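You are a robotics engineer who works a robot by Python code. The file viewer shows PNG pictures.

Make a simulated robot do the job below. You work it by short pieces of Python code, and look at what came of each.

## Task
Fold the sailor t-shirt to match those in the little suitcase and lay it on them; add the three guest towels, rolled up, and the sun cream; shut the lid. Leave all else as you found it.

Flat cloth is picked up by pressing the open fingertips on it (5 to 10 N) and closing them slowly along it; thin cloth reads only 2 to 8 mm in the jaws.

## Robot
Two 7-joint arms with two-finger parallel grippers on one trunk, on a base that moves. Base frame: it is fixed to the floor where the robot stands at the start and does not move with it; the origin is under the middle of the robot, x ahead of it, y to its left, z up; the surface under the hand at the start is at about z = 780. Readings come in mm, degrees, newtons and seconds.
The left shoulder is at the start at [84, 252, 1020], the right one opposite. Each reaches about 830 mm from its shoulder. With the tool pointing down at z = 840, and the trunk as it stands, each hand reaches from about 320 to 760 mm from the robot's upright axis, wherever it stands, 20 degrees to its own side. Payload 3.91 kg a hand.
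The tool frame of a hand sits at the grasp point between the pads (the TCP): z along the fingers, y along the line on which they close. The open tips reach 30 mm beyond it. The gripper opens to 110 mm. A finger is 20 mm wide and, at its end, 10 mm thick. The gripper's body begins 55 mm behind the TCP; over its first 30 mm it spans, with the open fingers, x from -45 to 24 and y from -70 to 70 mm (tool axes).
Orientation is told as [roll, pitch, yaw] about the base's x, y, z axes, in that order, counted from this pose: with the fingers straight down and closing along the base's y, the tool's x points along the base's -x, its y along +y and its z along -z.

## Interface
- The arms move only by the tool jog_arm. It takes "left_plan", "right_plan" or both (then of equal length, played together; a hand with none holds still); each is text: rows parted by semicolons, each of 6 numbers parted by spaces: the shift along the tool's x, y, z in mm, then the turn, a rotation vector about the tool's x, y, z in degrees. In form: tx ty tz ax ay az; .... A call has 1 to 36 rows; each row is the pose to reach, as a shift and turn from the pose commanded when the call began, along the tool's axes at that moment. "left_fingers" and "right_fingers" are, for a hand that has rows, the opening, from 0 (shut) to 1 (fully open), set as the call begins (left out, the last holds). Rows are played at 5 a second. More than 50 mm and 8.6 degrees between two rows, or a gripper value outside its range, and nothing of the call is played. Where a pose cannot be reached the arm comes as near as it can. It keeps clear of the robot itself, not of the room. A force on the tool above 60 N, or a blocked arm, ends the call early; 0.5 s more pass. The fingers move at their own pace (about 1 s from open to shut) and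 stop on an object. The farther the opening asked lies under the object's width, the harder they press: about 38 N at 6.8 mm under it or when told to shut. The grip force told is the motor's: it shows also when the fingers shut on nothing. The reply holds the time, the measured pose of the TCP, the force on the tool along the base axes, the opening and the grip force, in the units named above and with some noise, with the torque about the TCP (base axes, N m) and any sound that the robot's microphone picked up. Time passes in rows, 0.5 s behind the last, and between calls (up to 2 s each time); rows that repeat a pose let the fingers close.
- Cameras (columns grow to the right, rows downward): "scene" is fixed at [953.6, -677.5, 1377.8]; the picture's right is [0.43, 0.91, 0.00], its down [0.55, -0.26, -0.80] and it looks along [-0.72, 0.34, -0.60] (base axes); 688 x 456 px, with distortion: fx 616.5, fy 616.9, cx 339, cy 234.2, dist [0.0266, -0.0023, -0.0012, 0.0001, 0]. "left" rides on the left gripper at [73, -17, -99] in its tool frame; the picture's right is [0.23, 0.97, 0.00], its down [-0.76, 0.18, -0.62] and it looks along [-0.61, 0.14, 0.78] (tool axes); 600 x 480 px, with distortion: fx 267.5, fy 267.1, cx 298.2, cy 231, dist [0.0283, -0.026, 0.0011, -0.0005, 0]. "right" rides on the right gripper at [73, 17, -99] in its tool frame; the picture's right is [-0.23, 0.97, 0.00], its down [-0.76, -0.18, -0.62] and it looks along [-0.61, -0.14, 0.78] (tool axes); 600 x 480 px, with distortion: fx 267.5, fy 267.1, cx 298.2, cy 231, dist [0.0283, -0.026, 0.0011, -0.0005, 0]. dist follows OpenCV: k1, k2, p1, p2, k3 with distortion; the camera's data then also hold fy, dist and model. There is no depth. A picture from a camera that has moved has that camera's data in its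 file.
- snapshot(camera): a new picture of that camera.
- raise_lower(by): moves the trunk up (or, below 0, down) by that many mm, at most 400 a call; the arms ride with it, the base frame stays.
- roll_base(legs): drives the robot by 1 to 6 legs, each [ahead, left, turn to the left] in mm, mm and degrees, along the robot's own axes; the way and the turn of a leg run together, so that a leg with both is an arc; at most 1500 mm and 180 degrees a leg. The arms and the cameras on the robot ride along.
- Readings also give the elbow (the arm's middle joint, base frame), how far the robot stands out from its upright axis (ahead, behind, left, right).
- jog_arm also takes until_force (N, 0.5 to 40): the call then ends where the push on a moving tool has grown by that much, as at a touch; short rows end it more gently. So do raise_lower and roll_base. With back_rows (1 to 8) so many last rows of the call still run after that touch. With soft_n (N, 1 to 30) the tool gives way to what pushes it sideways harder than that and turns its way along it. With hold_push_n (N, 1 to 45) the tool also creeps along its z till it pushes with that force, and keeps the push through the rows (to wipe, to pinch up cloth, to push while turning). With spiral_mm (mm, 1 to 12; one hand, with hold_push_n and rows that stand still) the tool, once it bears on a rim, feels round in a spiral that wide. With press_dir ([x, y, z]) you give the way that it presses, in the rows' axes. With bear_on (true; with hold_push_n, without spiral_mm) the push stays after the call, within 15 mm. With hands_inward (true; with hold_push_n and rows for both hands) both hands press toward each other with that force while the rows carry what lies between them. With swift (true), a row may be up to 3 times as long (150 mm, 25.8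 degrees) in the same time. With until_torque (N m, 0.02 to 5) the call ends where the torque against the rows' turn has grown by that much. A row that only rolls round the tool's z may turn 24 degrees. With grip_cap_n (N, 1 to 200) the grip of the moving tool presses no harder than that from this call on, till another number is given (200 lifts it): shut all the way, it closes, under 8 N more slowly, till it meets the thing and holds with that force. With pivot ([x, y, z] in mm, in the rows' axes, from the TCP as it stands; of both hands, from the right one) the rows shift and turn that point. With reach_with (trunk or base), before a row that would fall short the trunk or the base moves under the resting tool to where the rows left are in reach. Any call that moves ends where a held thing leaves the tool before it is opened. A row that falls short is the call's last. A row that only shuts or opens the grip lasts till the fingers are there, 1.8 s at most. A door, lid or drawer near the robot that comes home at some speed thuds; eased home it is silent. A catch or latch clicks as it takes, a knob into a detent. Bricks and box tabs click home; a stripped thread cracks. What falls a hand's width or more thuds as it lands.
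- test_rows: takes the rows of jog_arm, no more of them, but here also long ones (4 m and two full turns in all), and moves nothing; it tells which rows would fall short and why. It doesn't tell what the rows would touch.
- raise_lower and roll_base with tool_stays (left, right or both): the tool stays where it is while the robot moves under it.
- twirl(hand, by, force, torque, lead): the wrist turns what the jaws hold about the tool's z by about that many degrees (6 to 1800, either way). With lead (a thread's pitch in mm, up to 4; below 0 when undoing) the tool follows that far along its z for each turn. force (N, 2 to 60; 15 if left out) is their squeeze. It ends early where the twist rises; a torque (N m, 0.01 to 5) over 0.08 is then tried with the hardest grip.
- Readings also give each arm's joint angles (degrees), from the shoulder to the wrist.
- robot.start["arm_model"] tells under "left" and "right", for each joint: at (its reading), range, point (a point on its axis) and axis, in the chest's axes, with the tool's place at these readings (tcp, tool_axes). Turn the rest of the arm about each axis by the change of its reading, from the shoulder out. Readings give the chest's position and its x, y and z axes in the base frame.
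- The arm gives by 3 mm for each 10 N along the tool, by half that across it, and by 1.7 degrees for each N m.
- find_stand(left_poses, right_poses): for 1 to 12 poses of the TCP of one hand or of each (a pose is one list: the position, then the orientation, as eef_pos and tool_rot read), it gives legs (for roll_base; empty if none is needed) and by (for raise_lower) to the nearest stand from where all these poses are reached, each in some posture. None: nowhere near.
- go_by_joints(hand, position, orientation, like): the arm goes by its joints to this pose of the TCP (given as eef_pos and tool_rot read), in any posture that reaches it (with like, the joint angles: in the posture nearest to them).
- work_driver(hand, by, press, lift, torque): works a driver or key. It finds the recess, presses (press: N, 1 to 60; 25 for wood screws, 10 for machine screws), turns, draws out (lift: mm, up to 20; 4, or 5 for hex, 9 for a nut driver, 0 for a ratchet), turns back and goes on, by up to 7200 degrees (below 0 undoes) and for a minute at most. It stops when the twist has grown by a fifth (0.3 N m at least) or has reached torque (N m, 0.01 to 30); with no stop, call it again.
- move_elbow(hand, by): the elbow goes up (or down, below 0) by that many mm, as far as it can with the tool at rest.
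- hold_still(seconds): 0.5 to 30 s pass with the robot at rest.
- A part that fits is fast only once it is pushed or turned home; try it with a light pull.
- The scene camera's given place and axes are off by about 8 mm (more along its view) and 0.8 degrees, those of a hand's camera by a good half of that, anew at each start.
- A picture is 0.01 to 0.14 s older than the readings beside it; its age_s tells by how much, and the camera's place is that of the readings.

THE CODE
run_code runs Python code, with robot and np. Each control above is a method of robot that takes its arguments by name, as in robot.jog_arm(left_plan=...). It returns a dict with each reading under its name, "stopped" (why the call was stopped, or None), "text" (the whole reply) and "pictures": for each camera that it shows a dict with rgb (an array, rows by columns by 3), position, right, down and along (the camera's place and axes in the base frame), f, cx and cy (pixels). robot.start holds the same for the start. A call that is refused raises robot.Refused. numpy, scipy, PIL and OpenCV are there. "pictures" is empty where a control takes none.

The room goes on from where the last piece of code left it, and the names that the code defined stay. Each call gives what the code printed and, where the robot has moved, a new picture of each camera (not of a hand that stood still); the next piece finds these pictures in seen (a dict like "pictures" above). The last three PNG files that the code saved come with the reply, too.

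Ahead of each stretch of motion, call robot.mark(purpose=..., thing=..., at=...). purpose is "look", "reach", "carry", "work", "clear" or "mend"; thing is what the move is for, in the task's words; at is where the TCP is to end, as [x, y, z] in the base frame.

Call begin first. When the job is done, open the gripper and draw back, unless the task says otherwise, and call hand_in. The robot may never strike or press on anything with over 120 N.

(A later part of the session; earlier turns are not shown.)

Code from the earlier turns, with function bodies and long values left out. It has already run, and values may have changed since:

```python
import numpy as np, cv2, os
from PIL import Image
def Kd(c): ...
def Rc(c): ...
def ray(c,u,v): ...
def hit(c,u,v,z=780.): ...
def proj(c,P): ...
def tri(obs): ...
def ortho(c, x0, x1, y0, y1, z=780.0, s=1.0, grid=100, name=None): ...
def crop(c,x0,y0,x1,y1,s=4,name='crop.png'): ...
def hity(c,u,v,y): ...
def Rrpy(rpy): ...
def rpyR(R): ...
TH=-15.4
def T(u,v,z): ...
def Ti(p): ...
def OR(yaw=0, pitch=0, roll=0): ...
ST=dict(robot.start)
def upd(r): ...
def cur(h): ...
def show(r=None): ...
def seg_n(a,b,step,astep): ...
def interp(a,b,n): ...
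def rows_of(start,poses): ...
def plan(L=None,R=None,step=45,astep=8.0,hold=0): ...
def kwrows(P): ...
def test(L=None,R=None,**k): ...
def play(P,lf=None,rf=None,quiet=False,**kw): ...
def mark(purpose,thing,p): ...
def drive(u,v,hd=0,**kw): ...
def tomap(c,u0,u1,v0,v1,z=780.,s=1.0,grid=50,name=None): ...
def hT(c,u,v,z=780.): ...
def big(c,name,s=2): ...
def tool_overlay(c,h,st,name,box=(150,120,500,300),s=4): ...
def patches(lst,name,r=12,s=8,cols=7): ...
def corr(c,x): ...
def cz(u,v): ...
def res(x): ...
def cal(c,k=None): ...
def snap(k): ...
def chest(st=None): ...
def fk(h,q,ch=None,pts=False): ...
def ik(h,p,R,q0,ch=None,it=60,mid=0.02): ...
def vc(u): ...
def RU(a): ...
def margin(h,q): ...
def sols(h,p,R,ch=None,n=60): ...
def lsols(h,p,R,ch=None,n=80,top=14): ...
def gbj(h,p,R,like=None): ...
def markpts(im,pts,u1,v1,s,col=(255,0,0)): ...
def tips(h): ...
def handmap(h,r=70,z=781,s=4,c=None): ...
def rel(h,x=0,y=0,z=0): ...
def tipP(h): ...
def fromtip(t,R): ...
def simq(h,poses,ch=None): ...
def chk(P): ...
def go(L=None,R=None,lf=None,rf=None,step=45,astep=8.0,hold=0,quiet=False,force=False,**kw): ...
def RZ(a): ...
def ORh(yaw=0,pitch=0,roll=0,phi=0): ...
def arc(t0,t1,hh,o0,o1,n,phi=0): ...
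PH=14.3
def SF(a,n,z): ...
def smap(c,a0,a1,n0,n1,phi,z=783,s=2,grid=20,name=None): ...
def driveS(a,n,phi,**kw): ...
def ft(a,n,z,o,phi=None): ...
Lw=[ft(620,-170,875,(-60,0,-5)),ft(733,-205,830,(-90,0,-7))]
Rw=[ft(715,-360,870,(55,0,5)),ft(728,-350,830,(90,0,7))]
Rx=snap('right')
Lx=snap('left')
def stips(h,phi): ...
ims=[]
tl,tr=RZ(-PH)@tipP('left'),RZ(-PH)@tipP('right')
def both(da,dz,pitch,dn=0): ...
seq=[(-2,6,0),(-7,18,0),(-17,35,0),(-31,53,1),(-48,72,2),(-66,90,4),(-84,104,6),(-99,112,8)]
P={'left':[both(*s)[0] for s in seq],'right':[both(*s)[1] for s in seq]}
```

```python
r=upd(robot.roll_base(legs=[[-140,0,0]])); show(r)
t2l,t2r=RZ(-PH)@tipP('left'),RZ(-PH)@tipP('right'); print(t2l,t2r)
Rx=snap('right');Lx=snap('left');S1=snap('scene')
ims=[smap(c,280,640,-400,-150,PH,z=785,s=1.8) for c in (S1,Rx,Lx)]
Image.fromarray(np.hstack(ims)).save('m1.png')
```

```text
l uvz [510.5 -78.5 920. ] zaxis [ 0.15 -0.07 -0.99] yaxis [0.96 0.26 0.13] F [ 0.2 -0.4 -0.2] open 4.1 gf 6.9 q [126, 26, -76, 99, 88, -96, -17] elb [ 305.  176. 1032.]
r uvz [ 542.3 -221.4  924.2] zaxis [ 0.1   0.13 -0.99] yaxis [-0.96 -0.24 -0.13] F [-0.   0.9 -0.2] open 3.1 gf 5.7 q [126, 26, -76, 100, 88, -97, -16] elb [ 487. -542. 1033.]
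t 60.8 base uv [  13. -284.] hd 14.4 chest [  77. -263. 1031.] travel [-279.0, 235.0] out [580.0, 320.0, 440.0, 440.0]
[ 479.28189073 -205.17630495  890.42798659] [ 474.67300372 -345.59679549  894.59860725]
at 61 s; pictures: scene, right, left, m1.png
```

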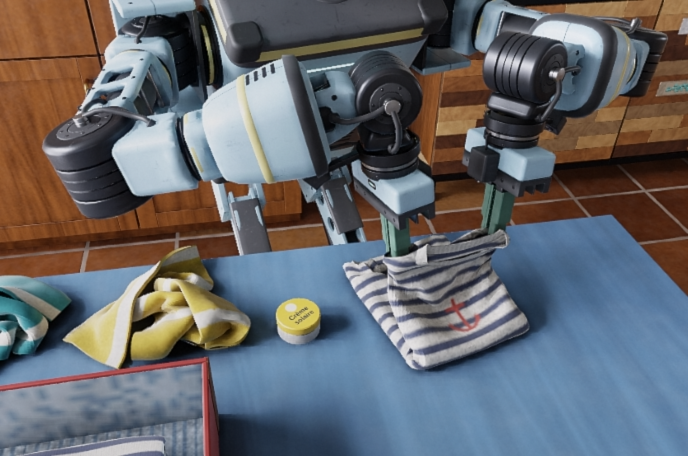

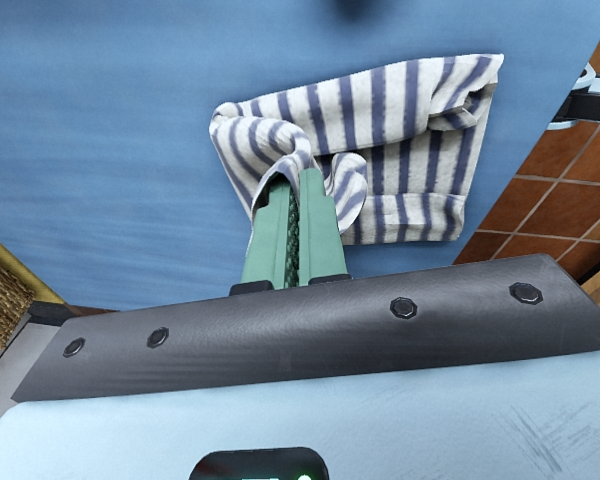

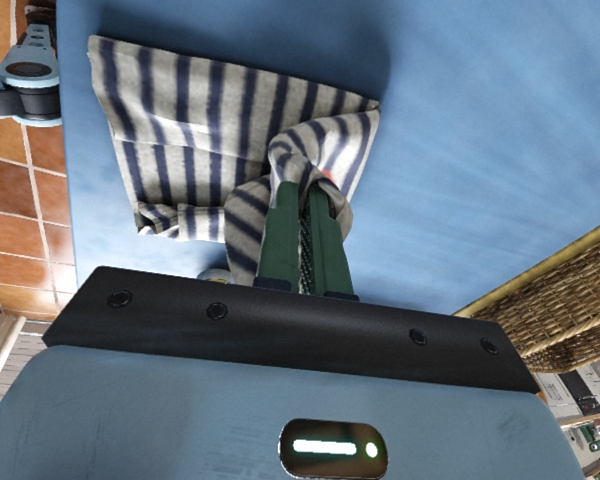

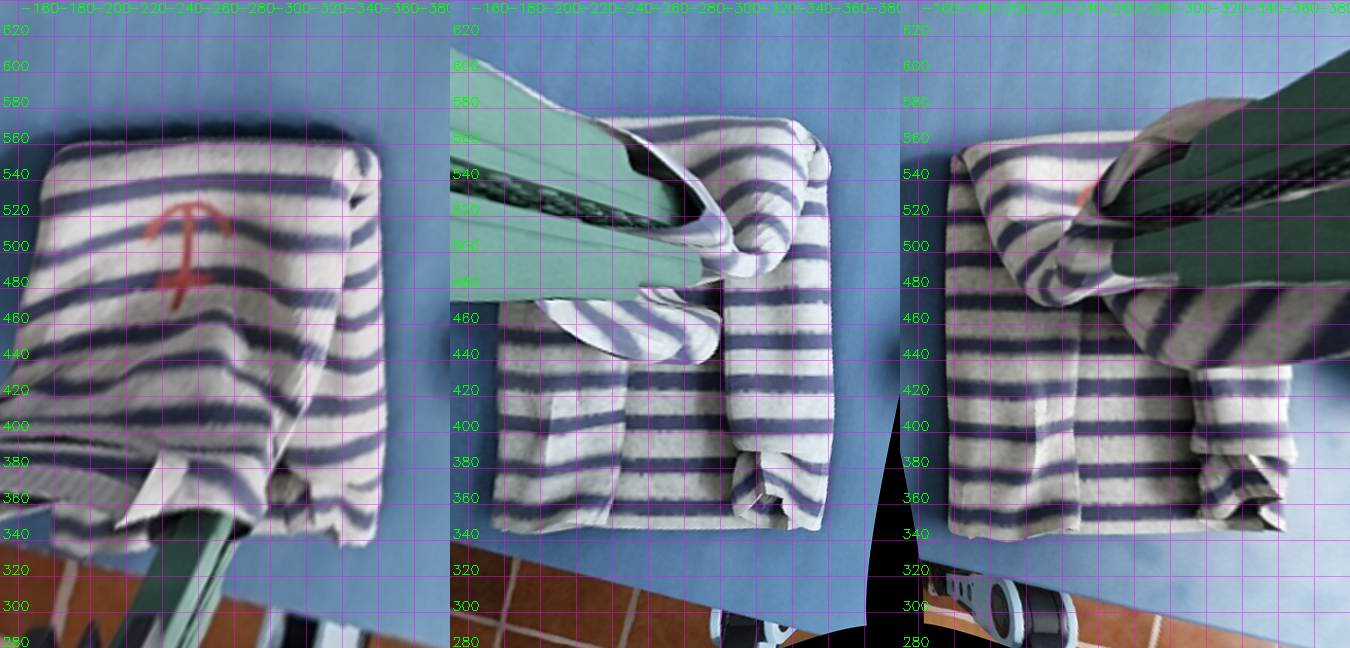

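```python
def both2(a,dz,pitch,roll=6):
    return ft(a,tl[1],tl[2]+dz,(-90,pitch,-roll)),ft(a+3,tr[1]-1,tr[2]+dz,(90,pitch,roll))
seq=[(470,104,12),(456,94,17),(441,80,22),(427,65,27),(414,50,31),(403,37,35),(395,27,38),(391,21,40)]
P={'left':[both2(*s)[0] for s in seq],'right':[both2(*s)[1] for s in seq]}
print(simq('left',P['left'])[-1]);print(simq('right',P['right'])[-1])
if chk(P): r=play(P)
Rx=snap('right');Lx=snap('left');S1=snap('scene')
ims=[smap(c,280,640,-400,-150,PH,z=795,s=1.8) for c in (S1,Rx,Lx)]
Image.fromarray(np.hstack(ims)).save('m1.png')
```

```text
([118, 29, -95, 139, 40, -97, 18], np.float64(0.0), [291.0, 191.0, 979.0], [288.0, -117.0, 970.0])
([117, 30, -93, 139, 40, -97, 17], np.float64(0.0), [481.0, -566.0, 978.0], [336.0, -294.0, 974.0])
  | left joints allow a turn about the tool's z of: [230.0, -180.0]
  | right joints allow a turn about the tool's z of: [180.0, -230.0]
l uvz [ 410.6 -104.7  825.9] zaxis [ 0.64  0.07 -0.76] yaxis [0.74 0.22 0.64] F [ 1.4 -0.3  0.8] open 4.1 gf 7.0 q [117, 29, -94, 139, 40, -98, 18] elb [291. 191. 978.]
r uvz [ 448.7 -245.2  829. ] zaxis [ 0.6   0.25 -0.76] yaxis [-0.75 -0.16 -0.64] F [-0.1  0.5  0.3] open 3.1 gf 5.6 q [117, 30, -93, 139, 40, -97, 16] elb [ 481. -565.  976.]
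t 63.3 base uv [  13. -285.] hd 14.4 chest [  78. -263. 1031.] travel [-279.0, 235.0] out [460.0, 320.0, 450.0, 450.0]
at 63 s; pictures: scene, right, left, m1.png
```

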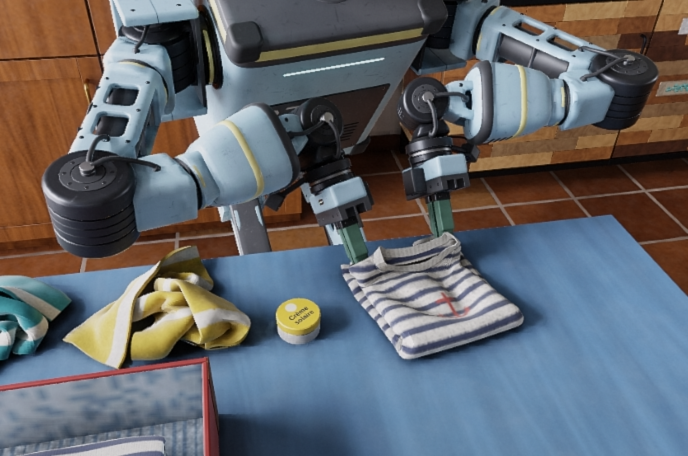

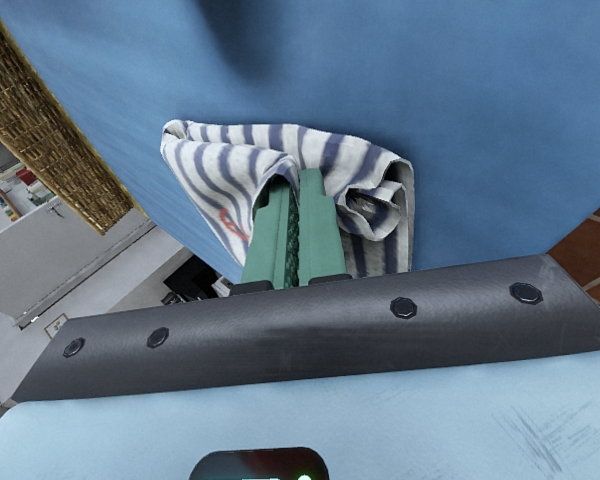

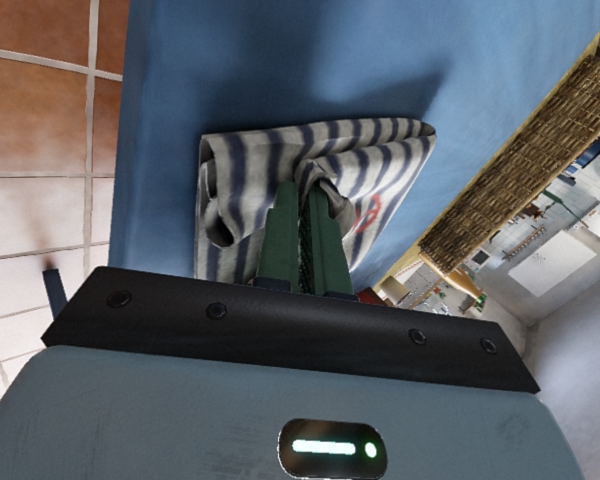

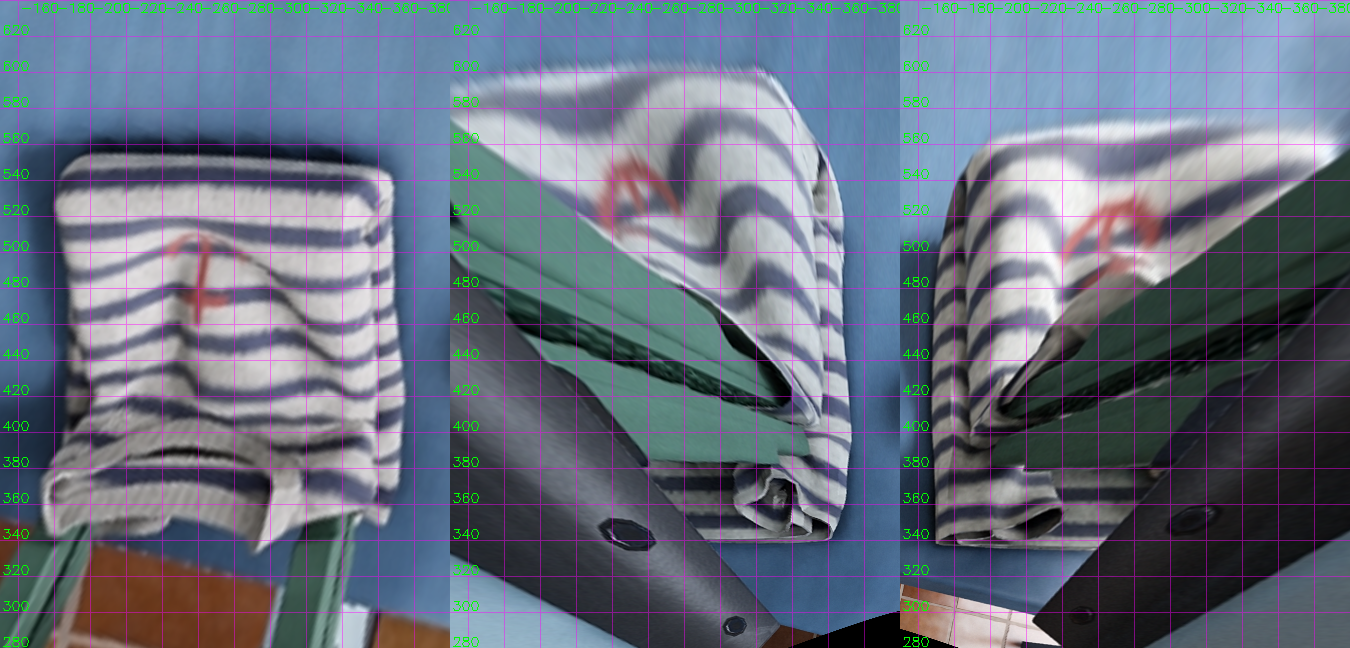

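```python
seq=[(390,22,40),(388,23,39),(381,26,36),(371,30,32),(359,36,27),(347,48,21),(342,75,14),(350,110,7)]
P={'left':[both2(*s)[0] for s in seq],'right':[both2(*s)[1] for s in seq]}
mark('clear','sailor t-shirt',P['left'][-1][0])
if chk(P): r=play(P,lf=0.16,rf=0.16)
Rx=snap('right');Lx=snap('left');S1=snap('scene')
ims=[smap(c,280,640,-400,-150,PH,z=795,s=1.8) for c in (S1,Rx,Lx)]
Image.fromarray(np.hstack(ims)).save('m1.png'); crop(S1,330,215,540,375,6,'c1.png')
```

```text
| left joints allow a turn about the tool's z of: [170.0, -160.0]
  | right joints allow a turn about the tool's z of: [170.0, -170.0]
l uvz [ 385.9 -111.2  920. ] zaxis [ 0.15 -0.08 -0.99] yaxis [0.96 0.25 0.13] F [ 0.2  0.1 -0.1] open 17.3 gf 0.2 q [125, 29, -73, 125, 92, -99, 6] elb [ 292.  194. 1027.]
r uvz [ 425.5 -253.   926.5] zaxis [ 0.09  0.13 -0.99] yaxis [-0.96 -0.24 -0.12] F [ 0.2 -0.1  0.4] open 18.0 gf 0.1 q [125, 30, -72, 124, 93, -100, 5] elb [ 484. -565. 1029.]
t 65.9 base uv [  13. -285.] hd 14.4 chest [  78. -263. 1030.] travel [-279.0, 235.0] out [460.0, 320.0, 460.0, 460.0]
at 66 s; pictures: scene, right, left, m1.png, c1.png
```

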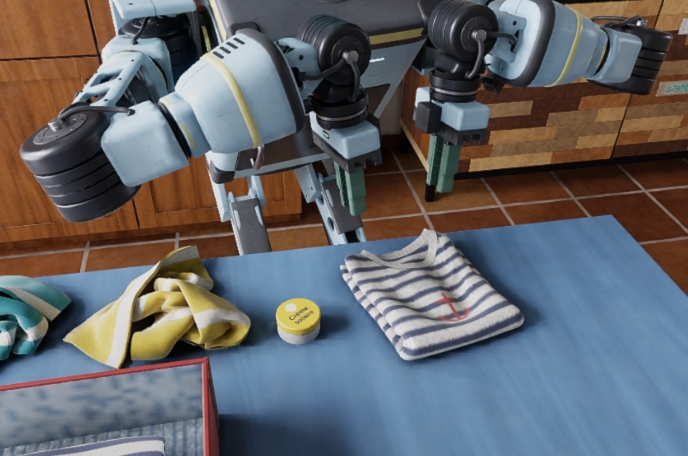

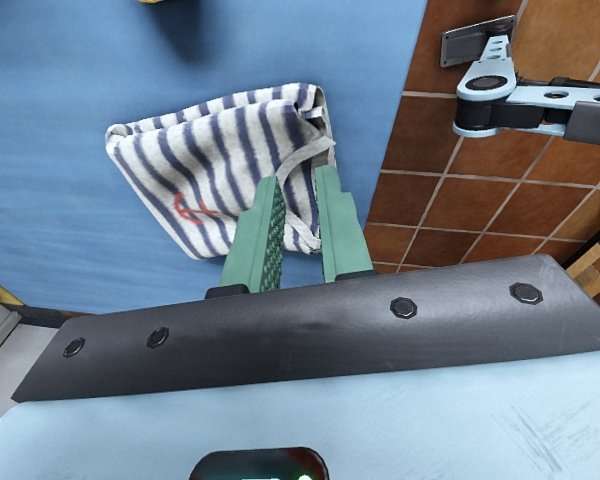

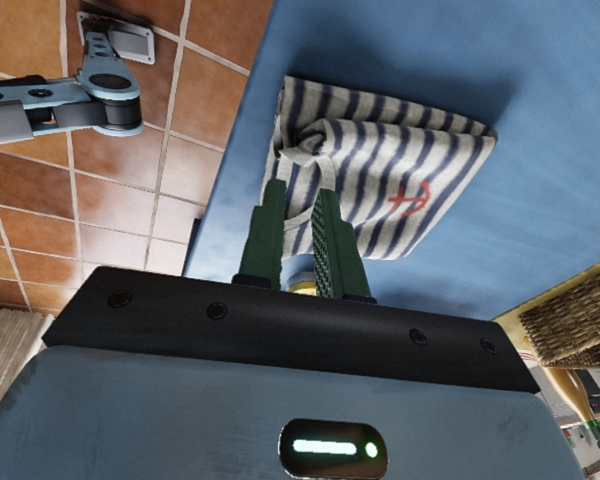

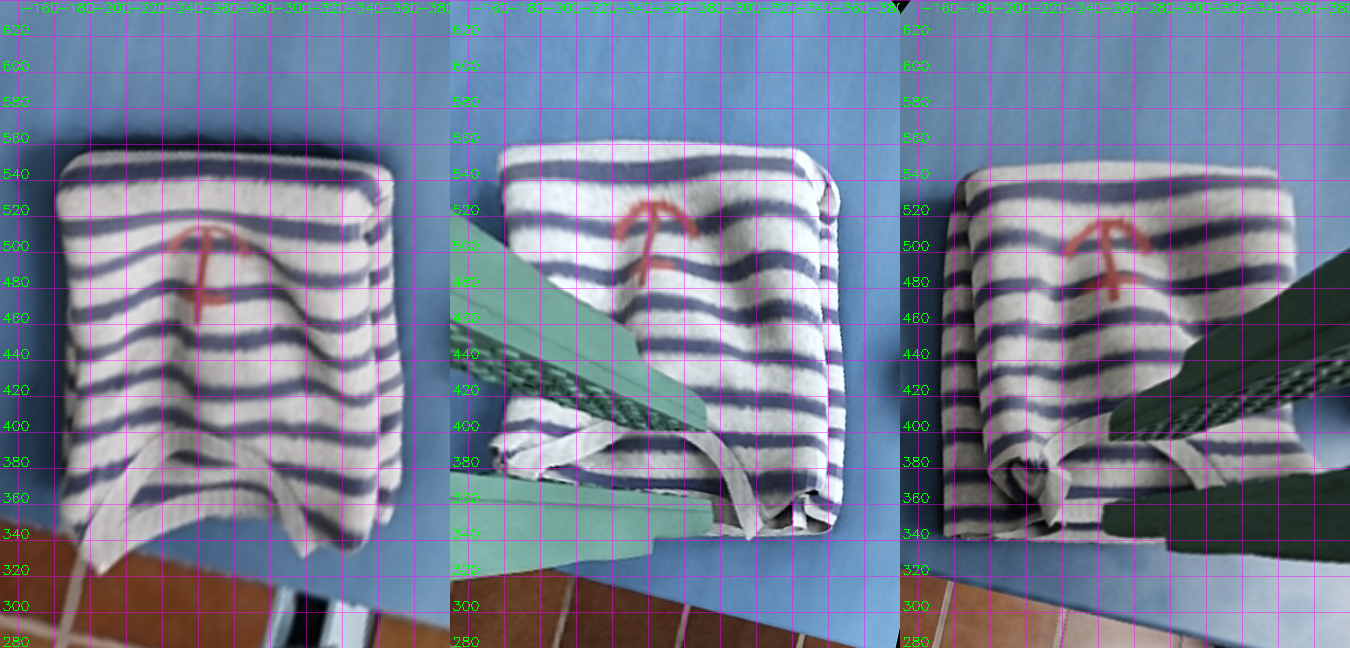

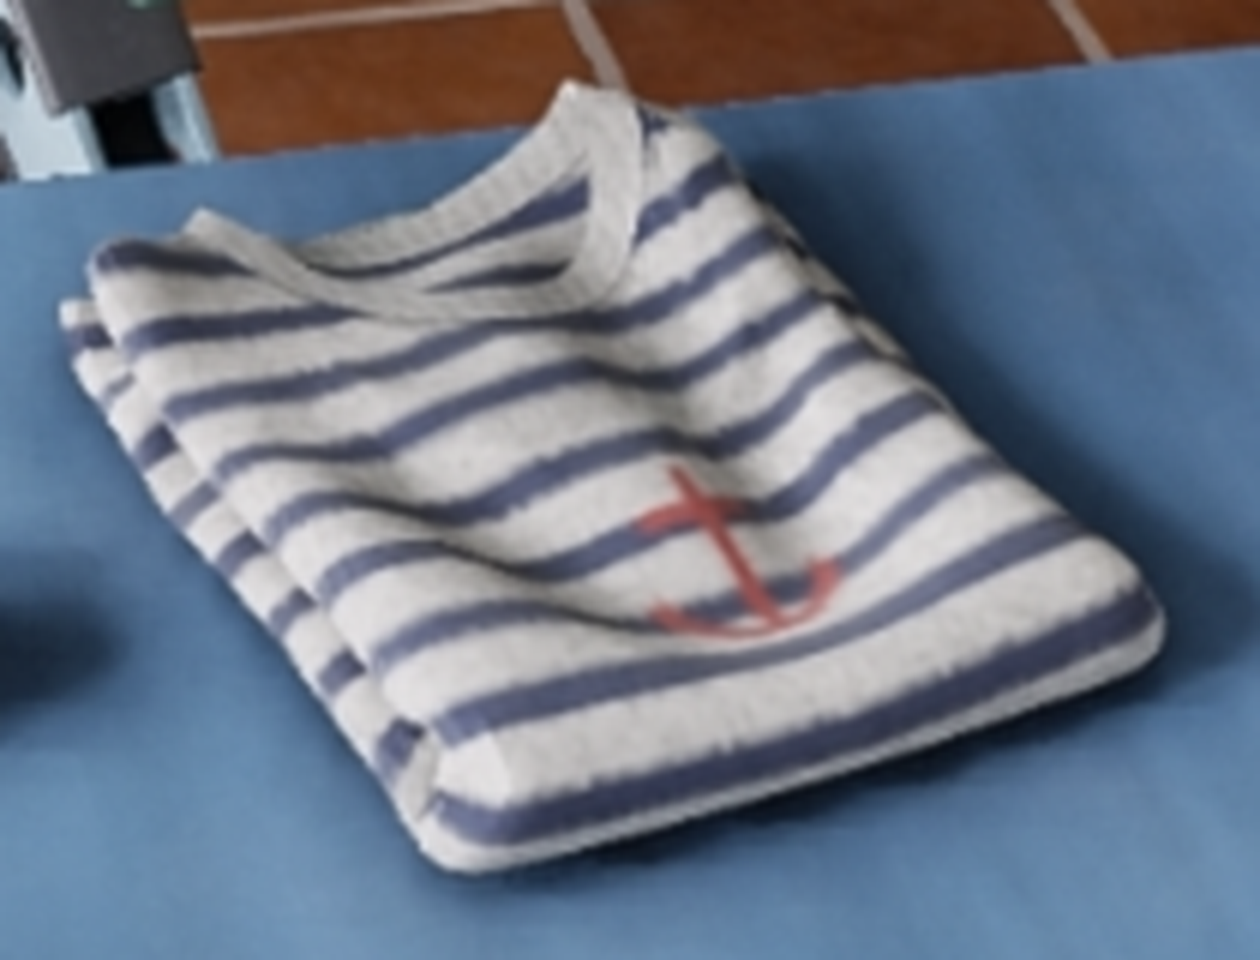

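```python
Lw=[ft(375,-90,885,(-90,0,-6)),ft(390,-60,880,(-90,0,-6))]
Rw=[ft(425,-290,872,(25,0,0)),ft(448,-271,822,(0,0,0))]
mark('reach','folded sailor t-shirt',ft(448,-271,795,(0,0,0))[0])
r=go(L=Lw,R=Rw,lf=0.42,rf=1.0,quiet=True)
r=play({'right':[rel('right',0,0,10),rel('right',0,0,18),rel('right',0,0,20),rel('right',0,0,20),rel('right',0,0,20),rel('right',0,0,20),rel('right',0,0,20)]},hold_push_n=4)
print(RZ(-PH)@tipP('right'))
```

```text
| left joints allow a turn about the tool's z of: [150.0, -190.0]
  | right joints allow a turn about the tool's z of: [90.0, -250.0]
  | right joints allow a turn about the tool's z of: [90.0, -250.0]
l uvz [391.   41.4 911.1] zaxis [ 0.03 -0.1  -0.99] yaxis [ 0.97  0.25 -0.  ] F [ 0.   0.2 -0.1] open 46.2 gf 0.0 q [119, 52, -68, 120, 98, -102, -21] elb [ 190.  279. 1007.]
r uvz [ 501.9 -151.8  823.9] zaxis [ 0.01 -0.   -1.  ] yaxis [-0.25  0.97 -0.  ] F [-0.2 -0.5  2.5] open 110.2 gf 0.0 q [122, 12, -87, 91, 87, -92, 78] elb [ 486. -459. 1003.]
t 71.5 base uv [  13. -285.] hd 14.4 chest [  77. -263. 1030.] travel [-279.0, 235.0] out [550.0, 320.0, 570.0, 350.0]
[ 449.04302461 -271.08457328  793.90045692]
at 72 s; pictures: scene, right, left
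```

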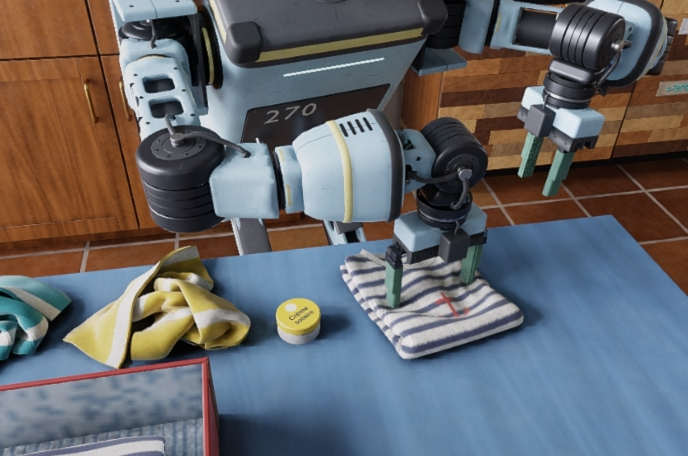

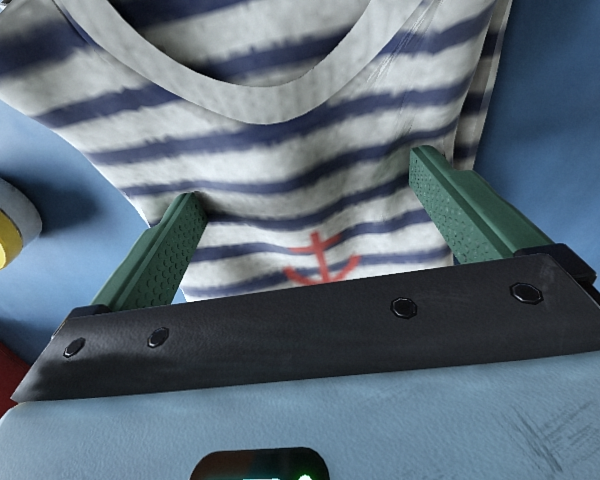

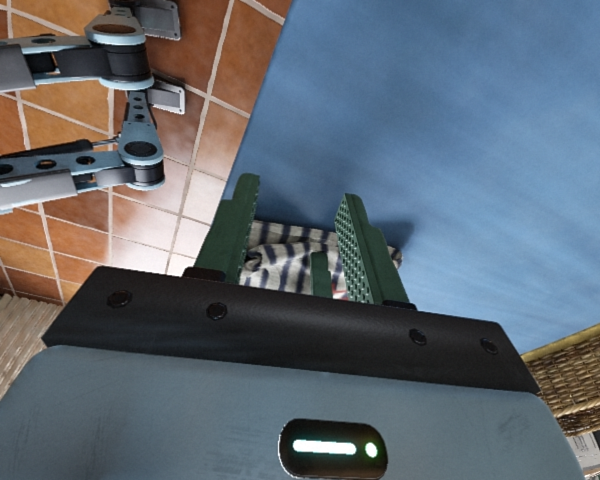

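```python
p,R=cur('right')
mark('work','turn the folded sailor t-shirt collar-away',p)
P={'right':[(p,R)]+[(p,RZ(a)@R) for a in (4,10,18,28,38,48,56,60)]}
r=play(P,hold_push_n=4.5)
S1=snap('scene'); crop(S1,310,205,560,385,5,'c1.png')
```

```text
| right joints allow a turn about the tool's z of: [160.0, -190.0]
l uvz [391.8  41.2 911.3] zaxis [ 0.03 -0.1  -0.99] yaxis [ 0.97  0.25 -0.  ] F [-0.1  0.2 -0.1] open 46.2 gf 0.1 q [119, 52, -68, 120, 98, -102, -21] elb [ 190.  279. 1007.]
r uvz [ 501.8 -151.8  822.6] zaxis [ 0.  0. -1.] yaxis [-0.96  0.28 -0.  ] F [ 0.5 -0.6  4.5] open 110.2 gf 0.1 q [121, 12, -86, 91, 86, -93, 19] elb [ 487. -460.  998.]
t 73.8 base uv [  13. -285.] hd 14.4 chest [  77. -263. 1030.] travel [-279.0, 235.0] out [570.0, 320.0, 570.0, 350.0]
at 74 s; pictures: scene, right, c1.png
```

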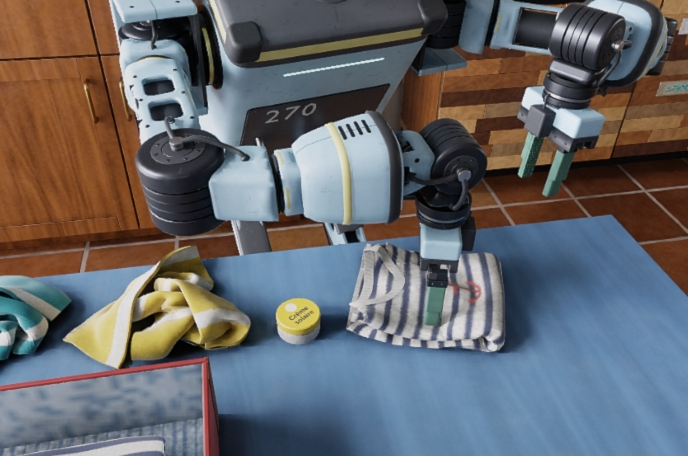

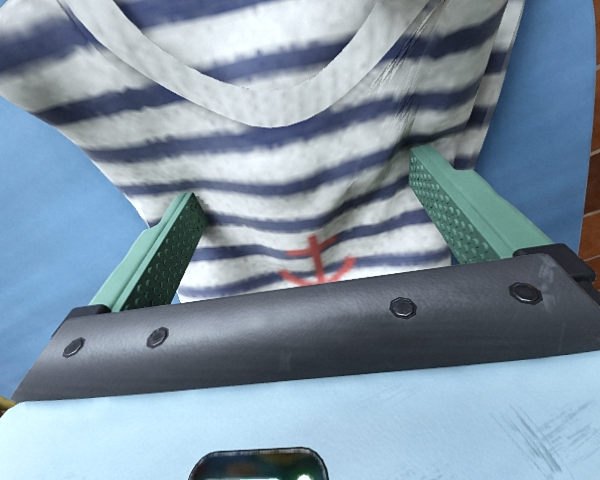

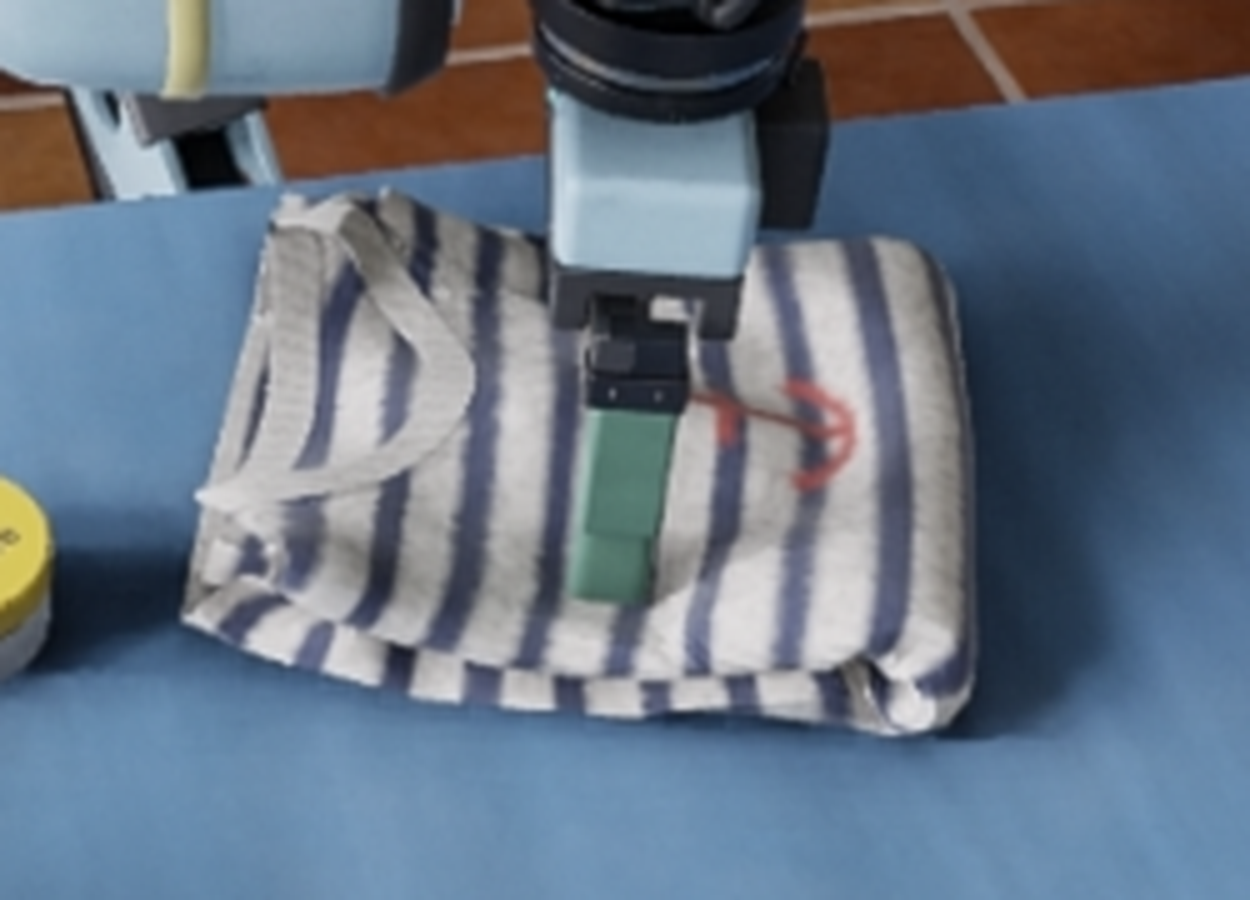

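```python
p,R=cur('right')
seq=[(5,0),(14,0),(26,0),(39,0),(52,0),(65,0),(76,0),(84,-4),(92,-12),(99,-23),(104,-36),(106,-49),(106,-60),(106,-68),(106,-71)]
P={'right':[(p+T(du,0,0),RZ(a)@R) for a,du in seq]}
r=play(P,hold_push_n=4.5)
S1=snap('scene'); Rx=snap('right')
Image.fromarray(np.hstack([tomap(c,290,600,-290,-20,z=790,s=2.2,grid=20) for c in (S1,Rx)])).save('m1.png')
print('cabinet',[hT(S1,u,v,0) for u,v in [(100,238),(300,218),(480,176),(680,152)]])
```

```text
| right joints allow a turn about the tool's z of: [250.0, -90.0]
l uvz [391.9  41.4 911.2] zaxis [ 0.03 -0.1  -0.99] yaxis [ 0.97  0.25 -0.  ] F [-0.1  0.2 -0.1] open 46.2 gf 0.0 q [119, 52, -68, 120, 98, -102, -21] elb [ 190.  279. 1007.]
r uvz [ 431.4 -151.8  822.3] zaxis [-0.    0.01 -1.  ] yaxis [-0.   -1.   -0.01] F [2.3 0.4 4.5] open 109.8 gf 0.0 q [119, 11, -85, 103, 86, -94, -74] elb [ 485. -455.  989.]
t 79.4 base uv [  13. -285.] hd 14.4 chest [  78. -263. 1030.] travel [-279.0, 235.0] out [530.0, 320.0, 570.0, 340.0]
cabinet [array([-772.3, -924.4,    0. ]), array([-779.1, -198.4,    0. ]), array([-953.5,  582.5,    0. ]), array([-998.1, 1526. ,    0. ])]
at 80 s; pictures: scene, right, m1.png
```

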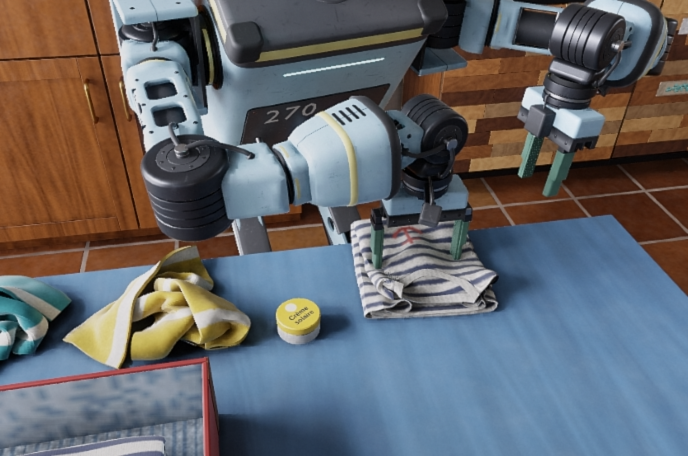

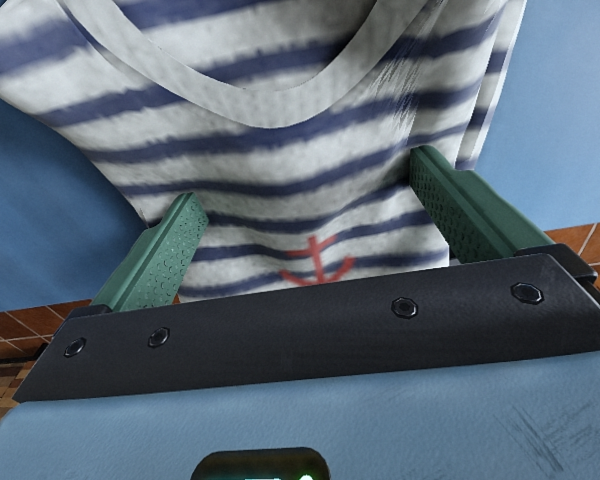

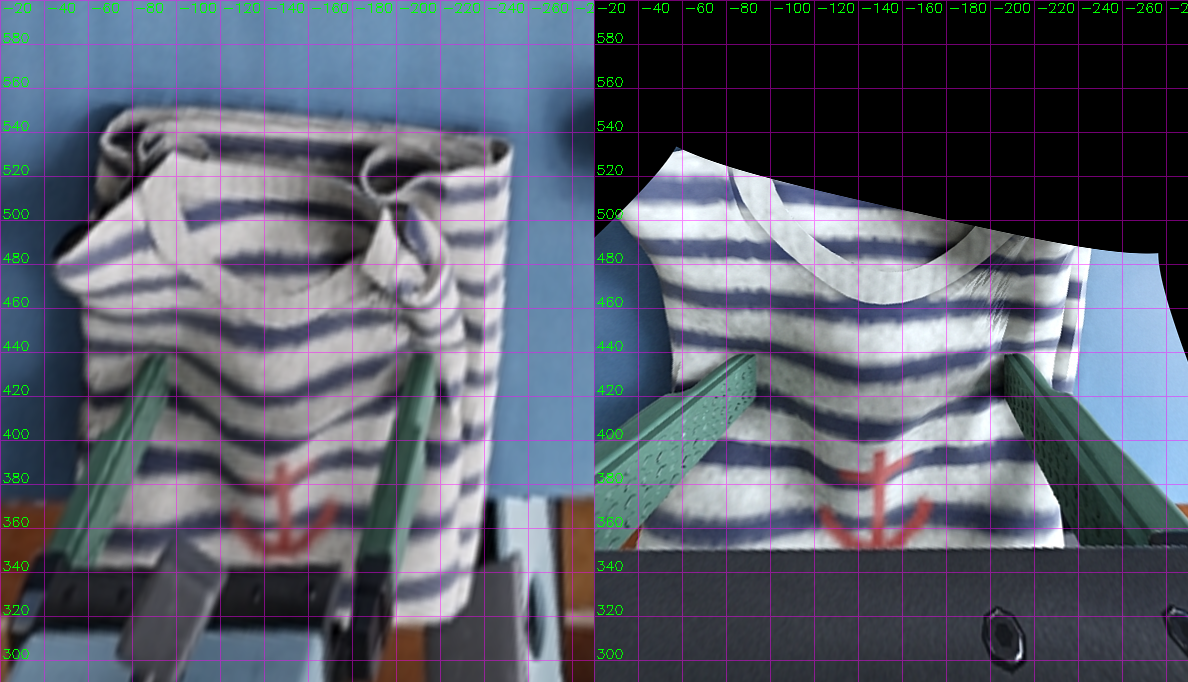

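```python
def basepose():
    b=ST['robot x, y, heading']; return Ti([b[0],b[1],0]),b[2]-TH
def before(pose,u,v,hd):
    # the pose to take now, so that after driving to (u,v,hd) the hand is at `pose`
    b,h0=basepose(); M=RZ(h0-hd); return (T(*b)+M@(pose[0]-T(u,v,0)),M@pose[1])
def ft0(u,v,z,o): return fromtip((u,v,z),OR(*o))
NB=(-120,-148,0)
p,R=cur('right')
Lw=[(cur('left')[0],None),before(ft0(335,-72,868,(-90,38,-6)),*NB)]
Rw=[(p+T(0,0,55),RZ(-4)@R),before(ft0(335,-222,868,(90,38,6)),*NB)]
mark('reach','crease of the folded sailor t-shirt',ft0(350,-216,786,(90,45,6))[0])
r=go(L=Lw,R=Rw,lf=0.6,rf=1.0,step=35,quiet=True)
r=drive(*NB)
S1=snap('scene'); Rx=snap('right'); Lx=snap('left')
Image.fromarray(np.hstack([tomap(c,290,600,-260,-30,z=790,s=2,grid=20) for c in (S1,Lx,Rx)])).save('m1.png')
```

```text
| left joints allow a turn about the tool's z of: [210.0, -170.0]
  | right joints allow a turn about the tool's z of: [170.0, -200.0]
l uvz [316.3 -70.  890.9] zaxis [ 0.61 -0.1  -0.78] yaxis [0.79 0.03 0.61] F [1.3 0.2 0.2] open 66.3 gf 0.1 q [120, 30, -82, 138, 54, -101, 12] elb [ 269.  248. 1001.]
r uvz [ 316.2 -225.7  889.9] zaxis [ 0.61  0.1  -0.79] yaxis [-0.8   0.03 -0.61] F [ 0.3 -0.6  0.3] open 110.2 gf 0.2 q [120, 31, -80, 139, 54, -101, 10] elb [ 261. -544.  997.]
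t 84.8 base uv [-118. -142.] hd -0.3 chest [ -52. -143. 1030.] travel [-279.0, 236.0] out [500.0, 320.0, 460.0, 460.0]
at 85 s; pictures: scene, right, left, m1.png
```

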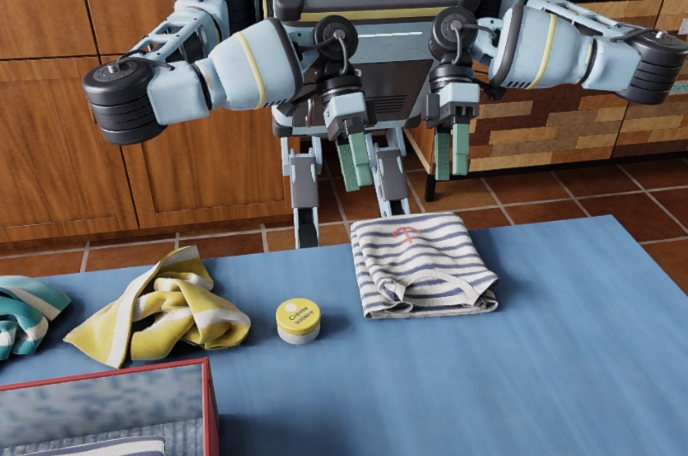

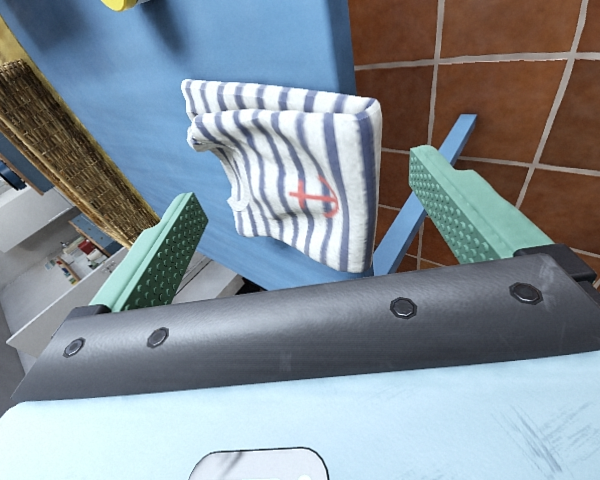

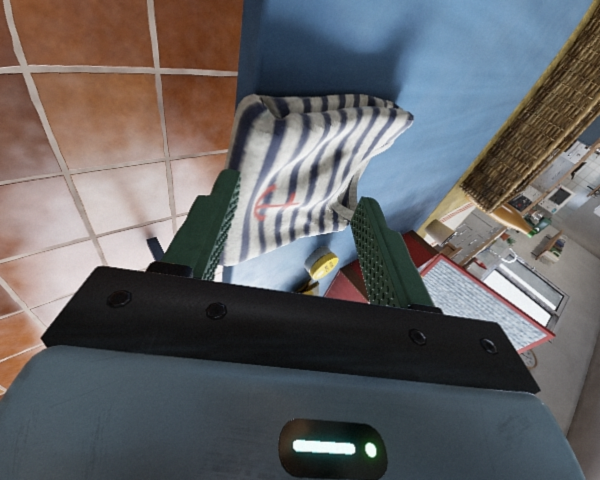

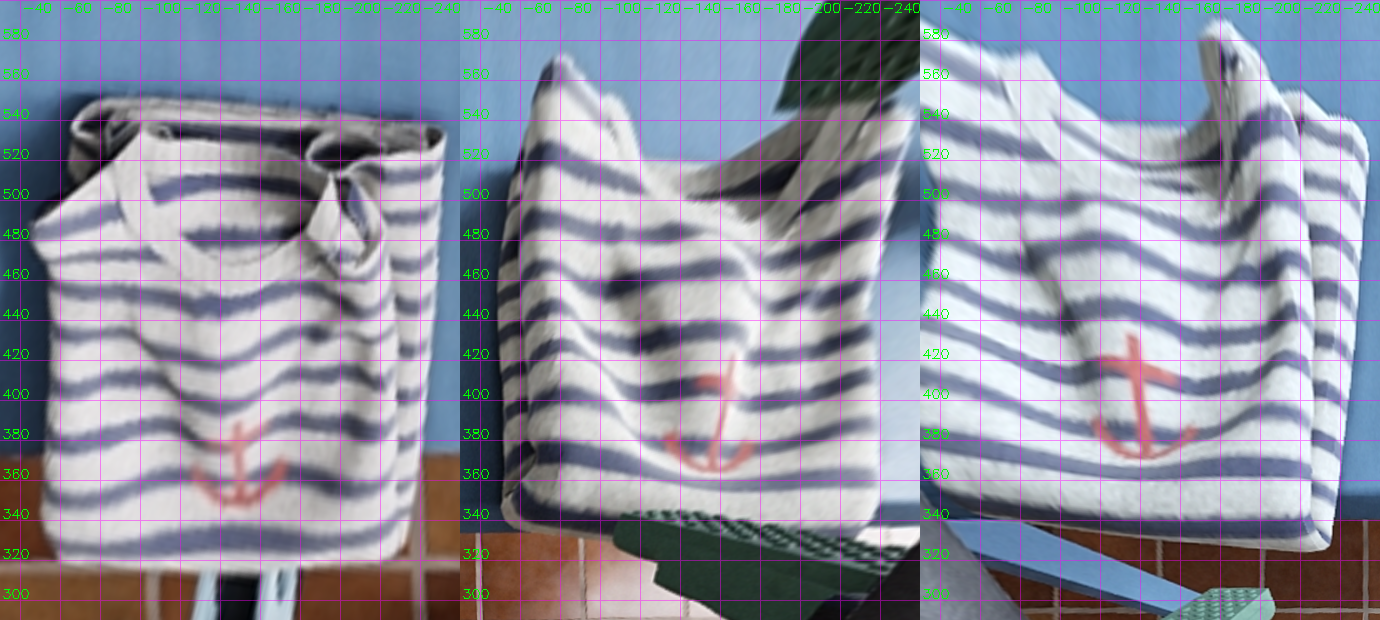

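```python
crop(Lx,200,0,330,160,6,'c1.png'); crop(Rx,300,0,420,160,6,'c2.png'); crop(Lx,300,200,600,400,4,'c3.png')
Lid0=Lx
for z in (776,779,782):
    print(z,[hT(Lx,u,v,z) for u,v in [(262,5),(259,50),(256,90)]],[hT(Rx,u,v,z) for u,v in [(333,5),(337,50),(341,85)]])
```

```text
776 [array([353.4,  -5.5, 776. ]), array([355.5, -28.6, 776. ]), array([357.3, -53.3, 776. ])] [array([ 357.8, -281.8,  776. ]), array([ 359.1, -259.1,  776. ]), array([ 359.5, -238.2,  776. ])]
779 [array([351.5,  -5.2, 779. ]), array([353.6, -27.8, 779. ]), array([355.4, -52.1, 779. ])] [array([ 355.9, -282.1,  779. ]), array([ 357.2, -259.9,  779. ]), array([ 357.6, -239.3,  779. ])]
782 [array([349.7,  -4.8, 782. ]), array([351.6, -27.1, 782. ]), array([353.4, -51. , 782. ])] [array([ 354. , -282.4,  782. ]), array([ 355.3, -260.6,  782. ]), array([ 355.7, -240.4,  782. ])]
at 85 s; pictures: c1.png, c2.png, c3.png
```

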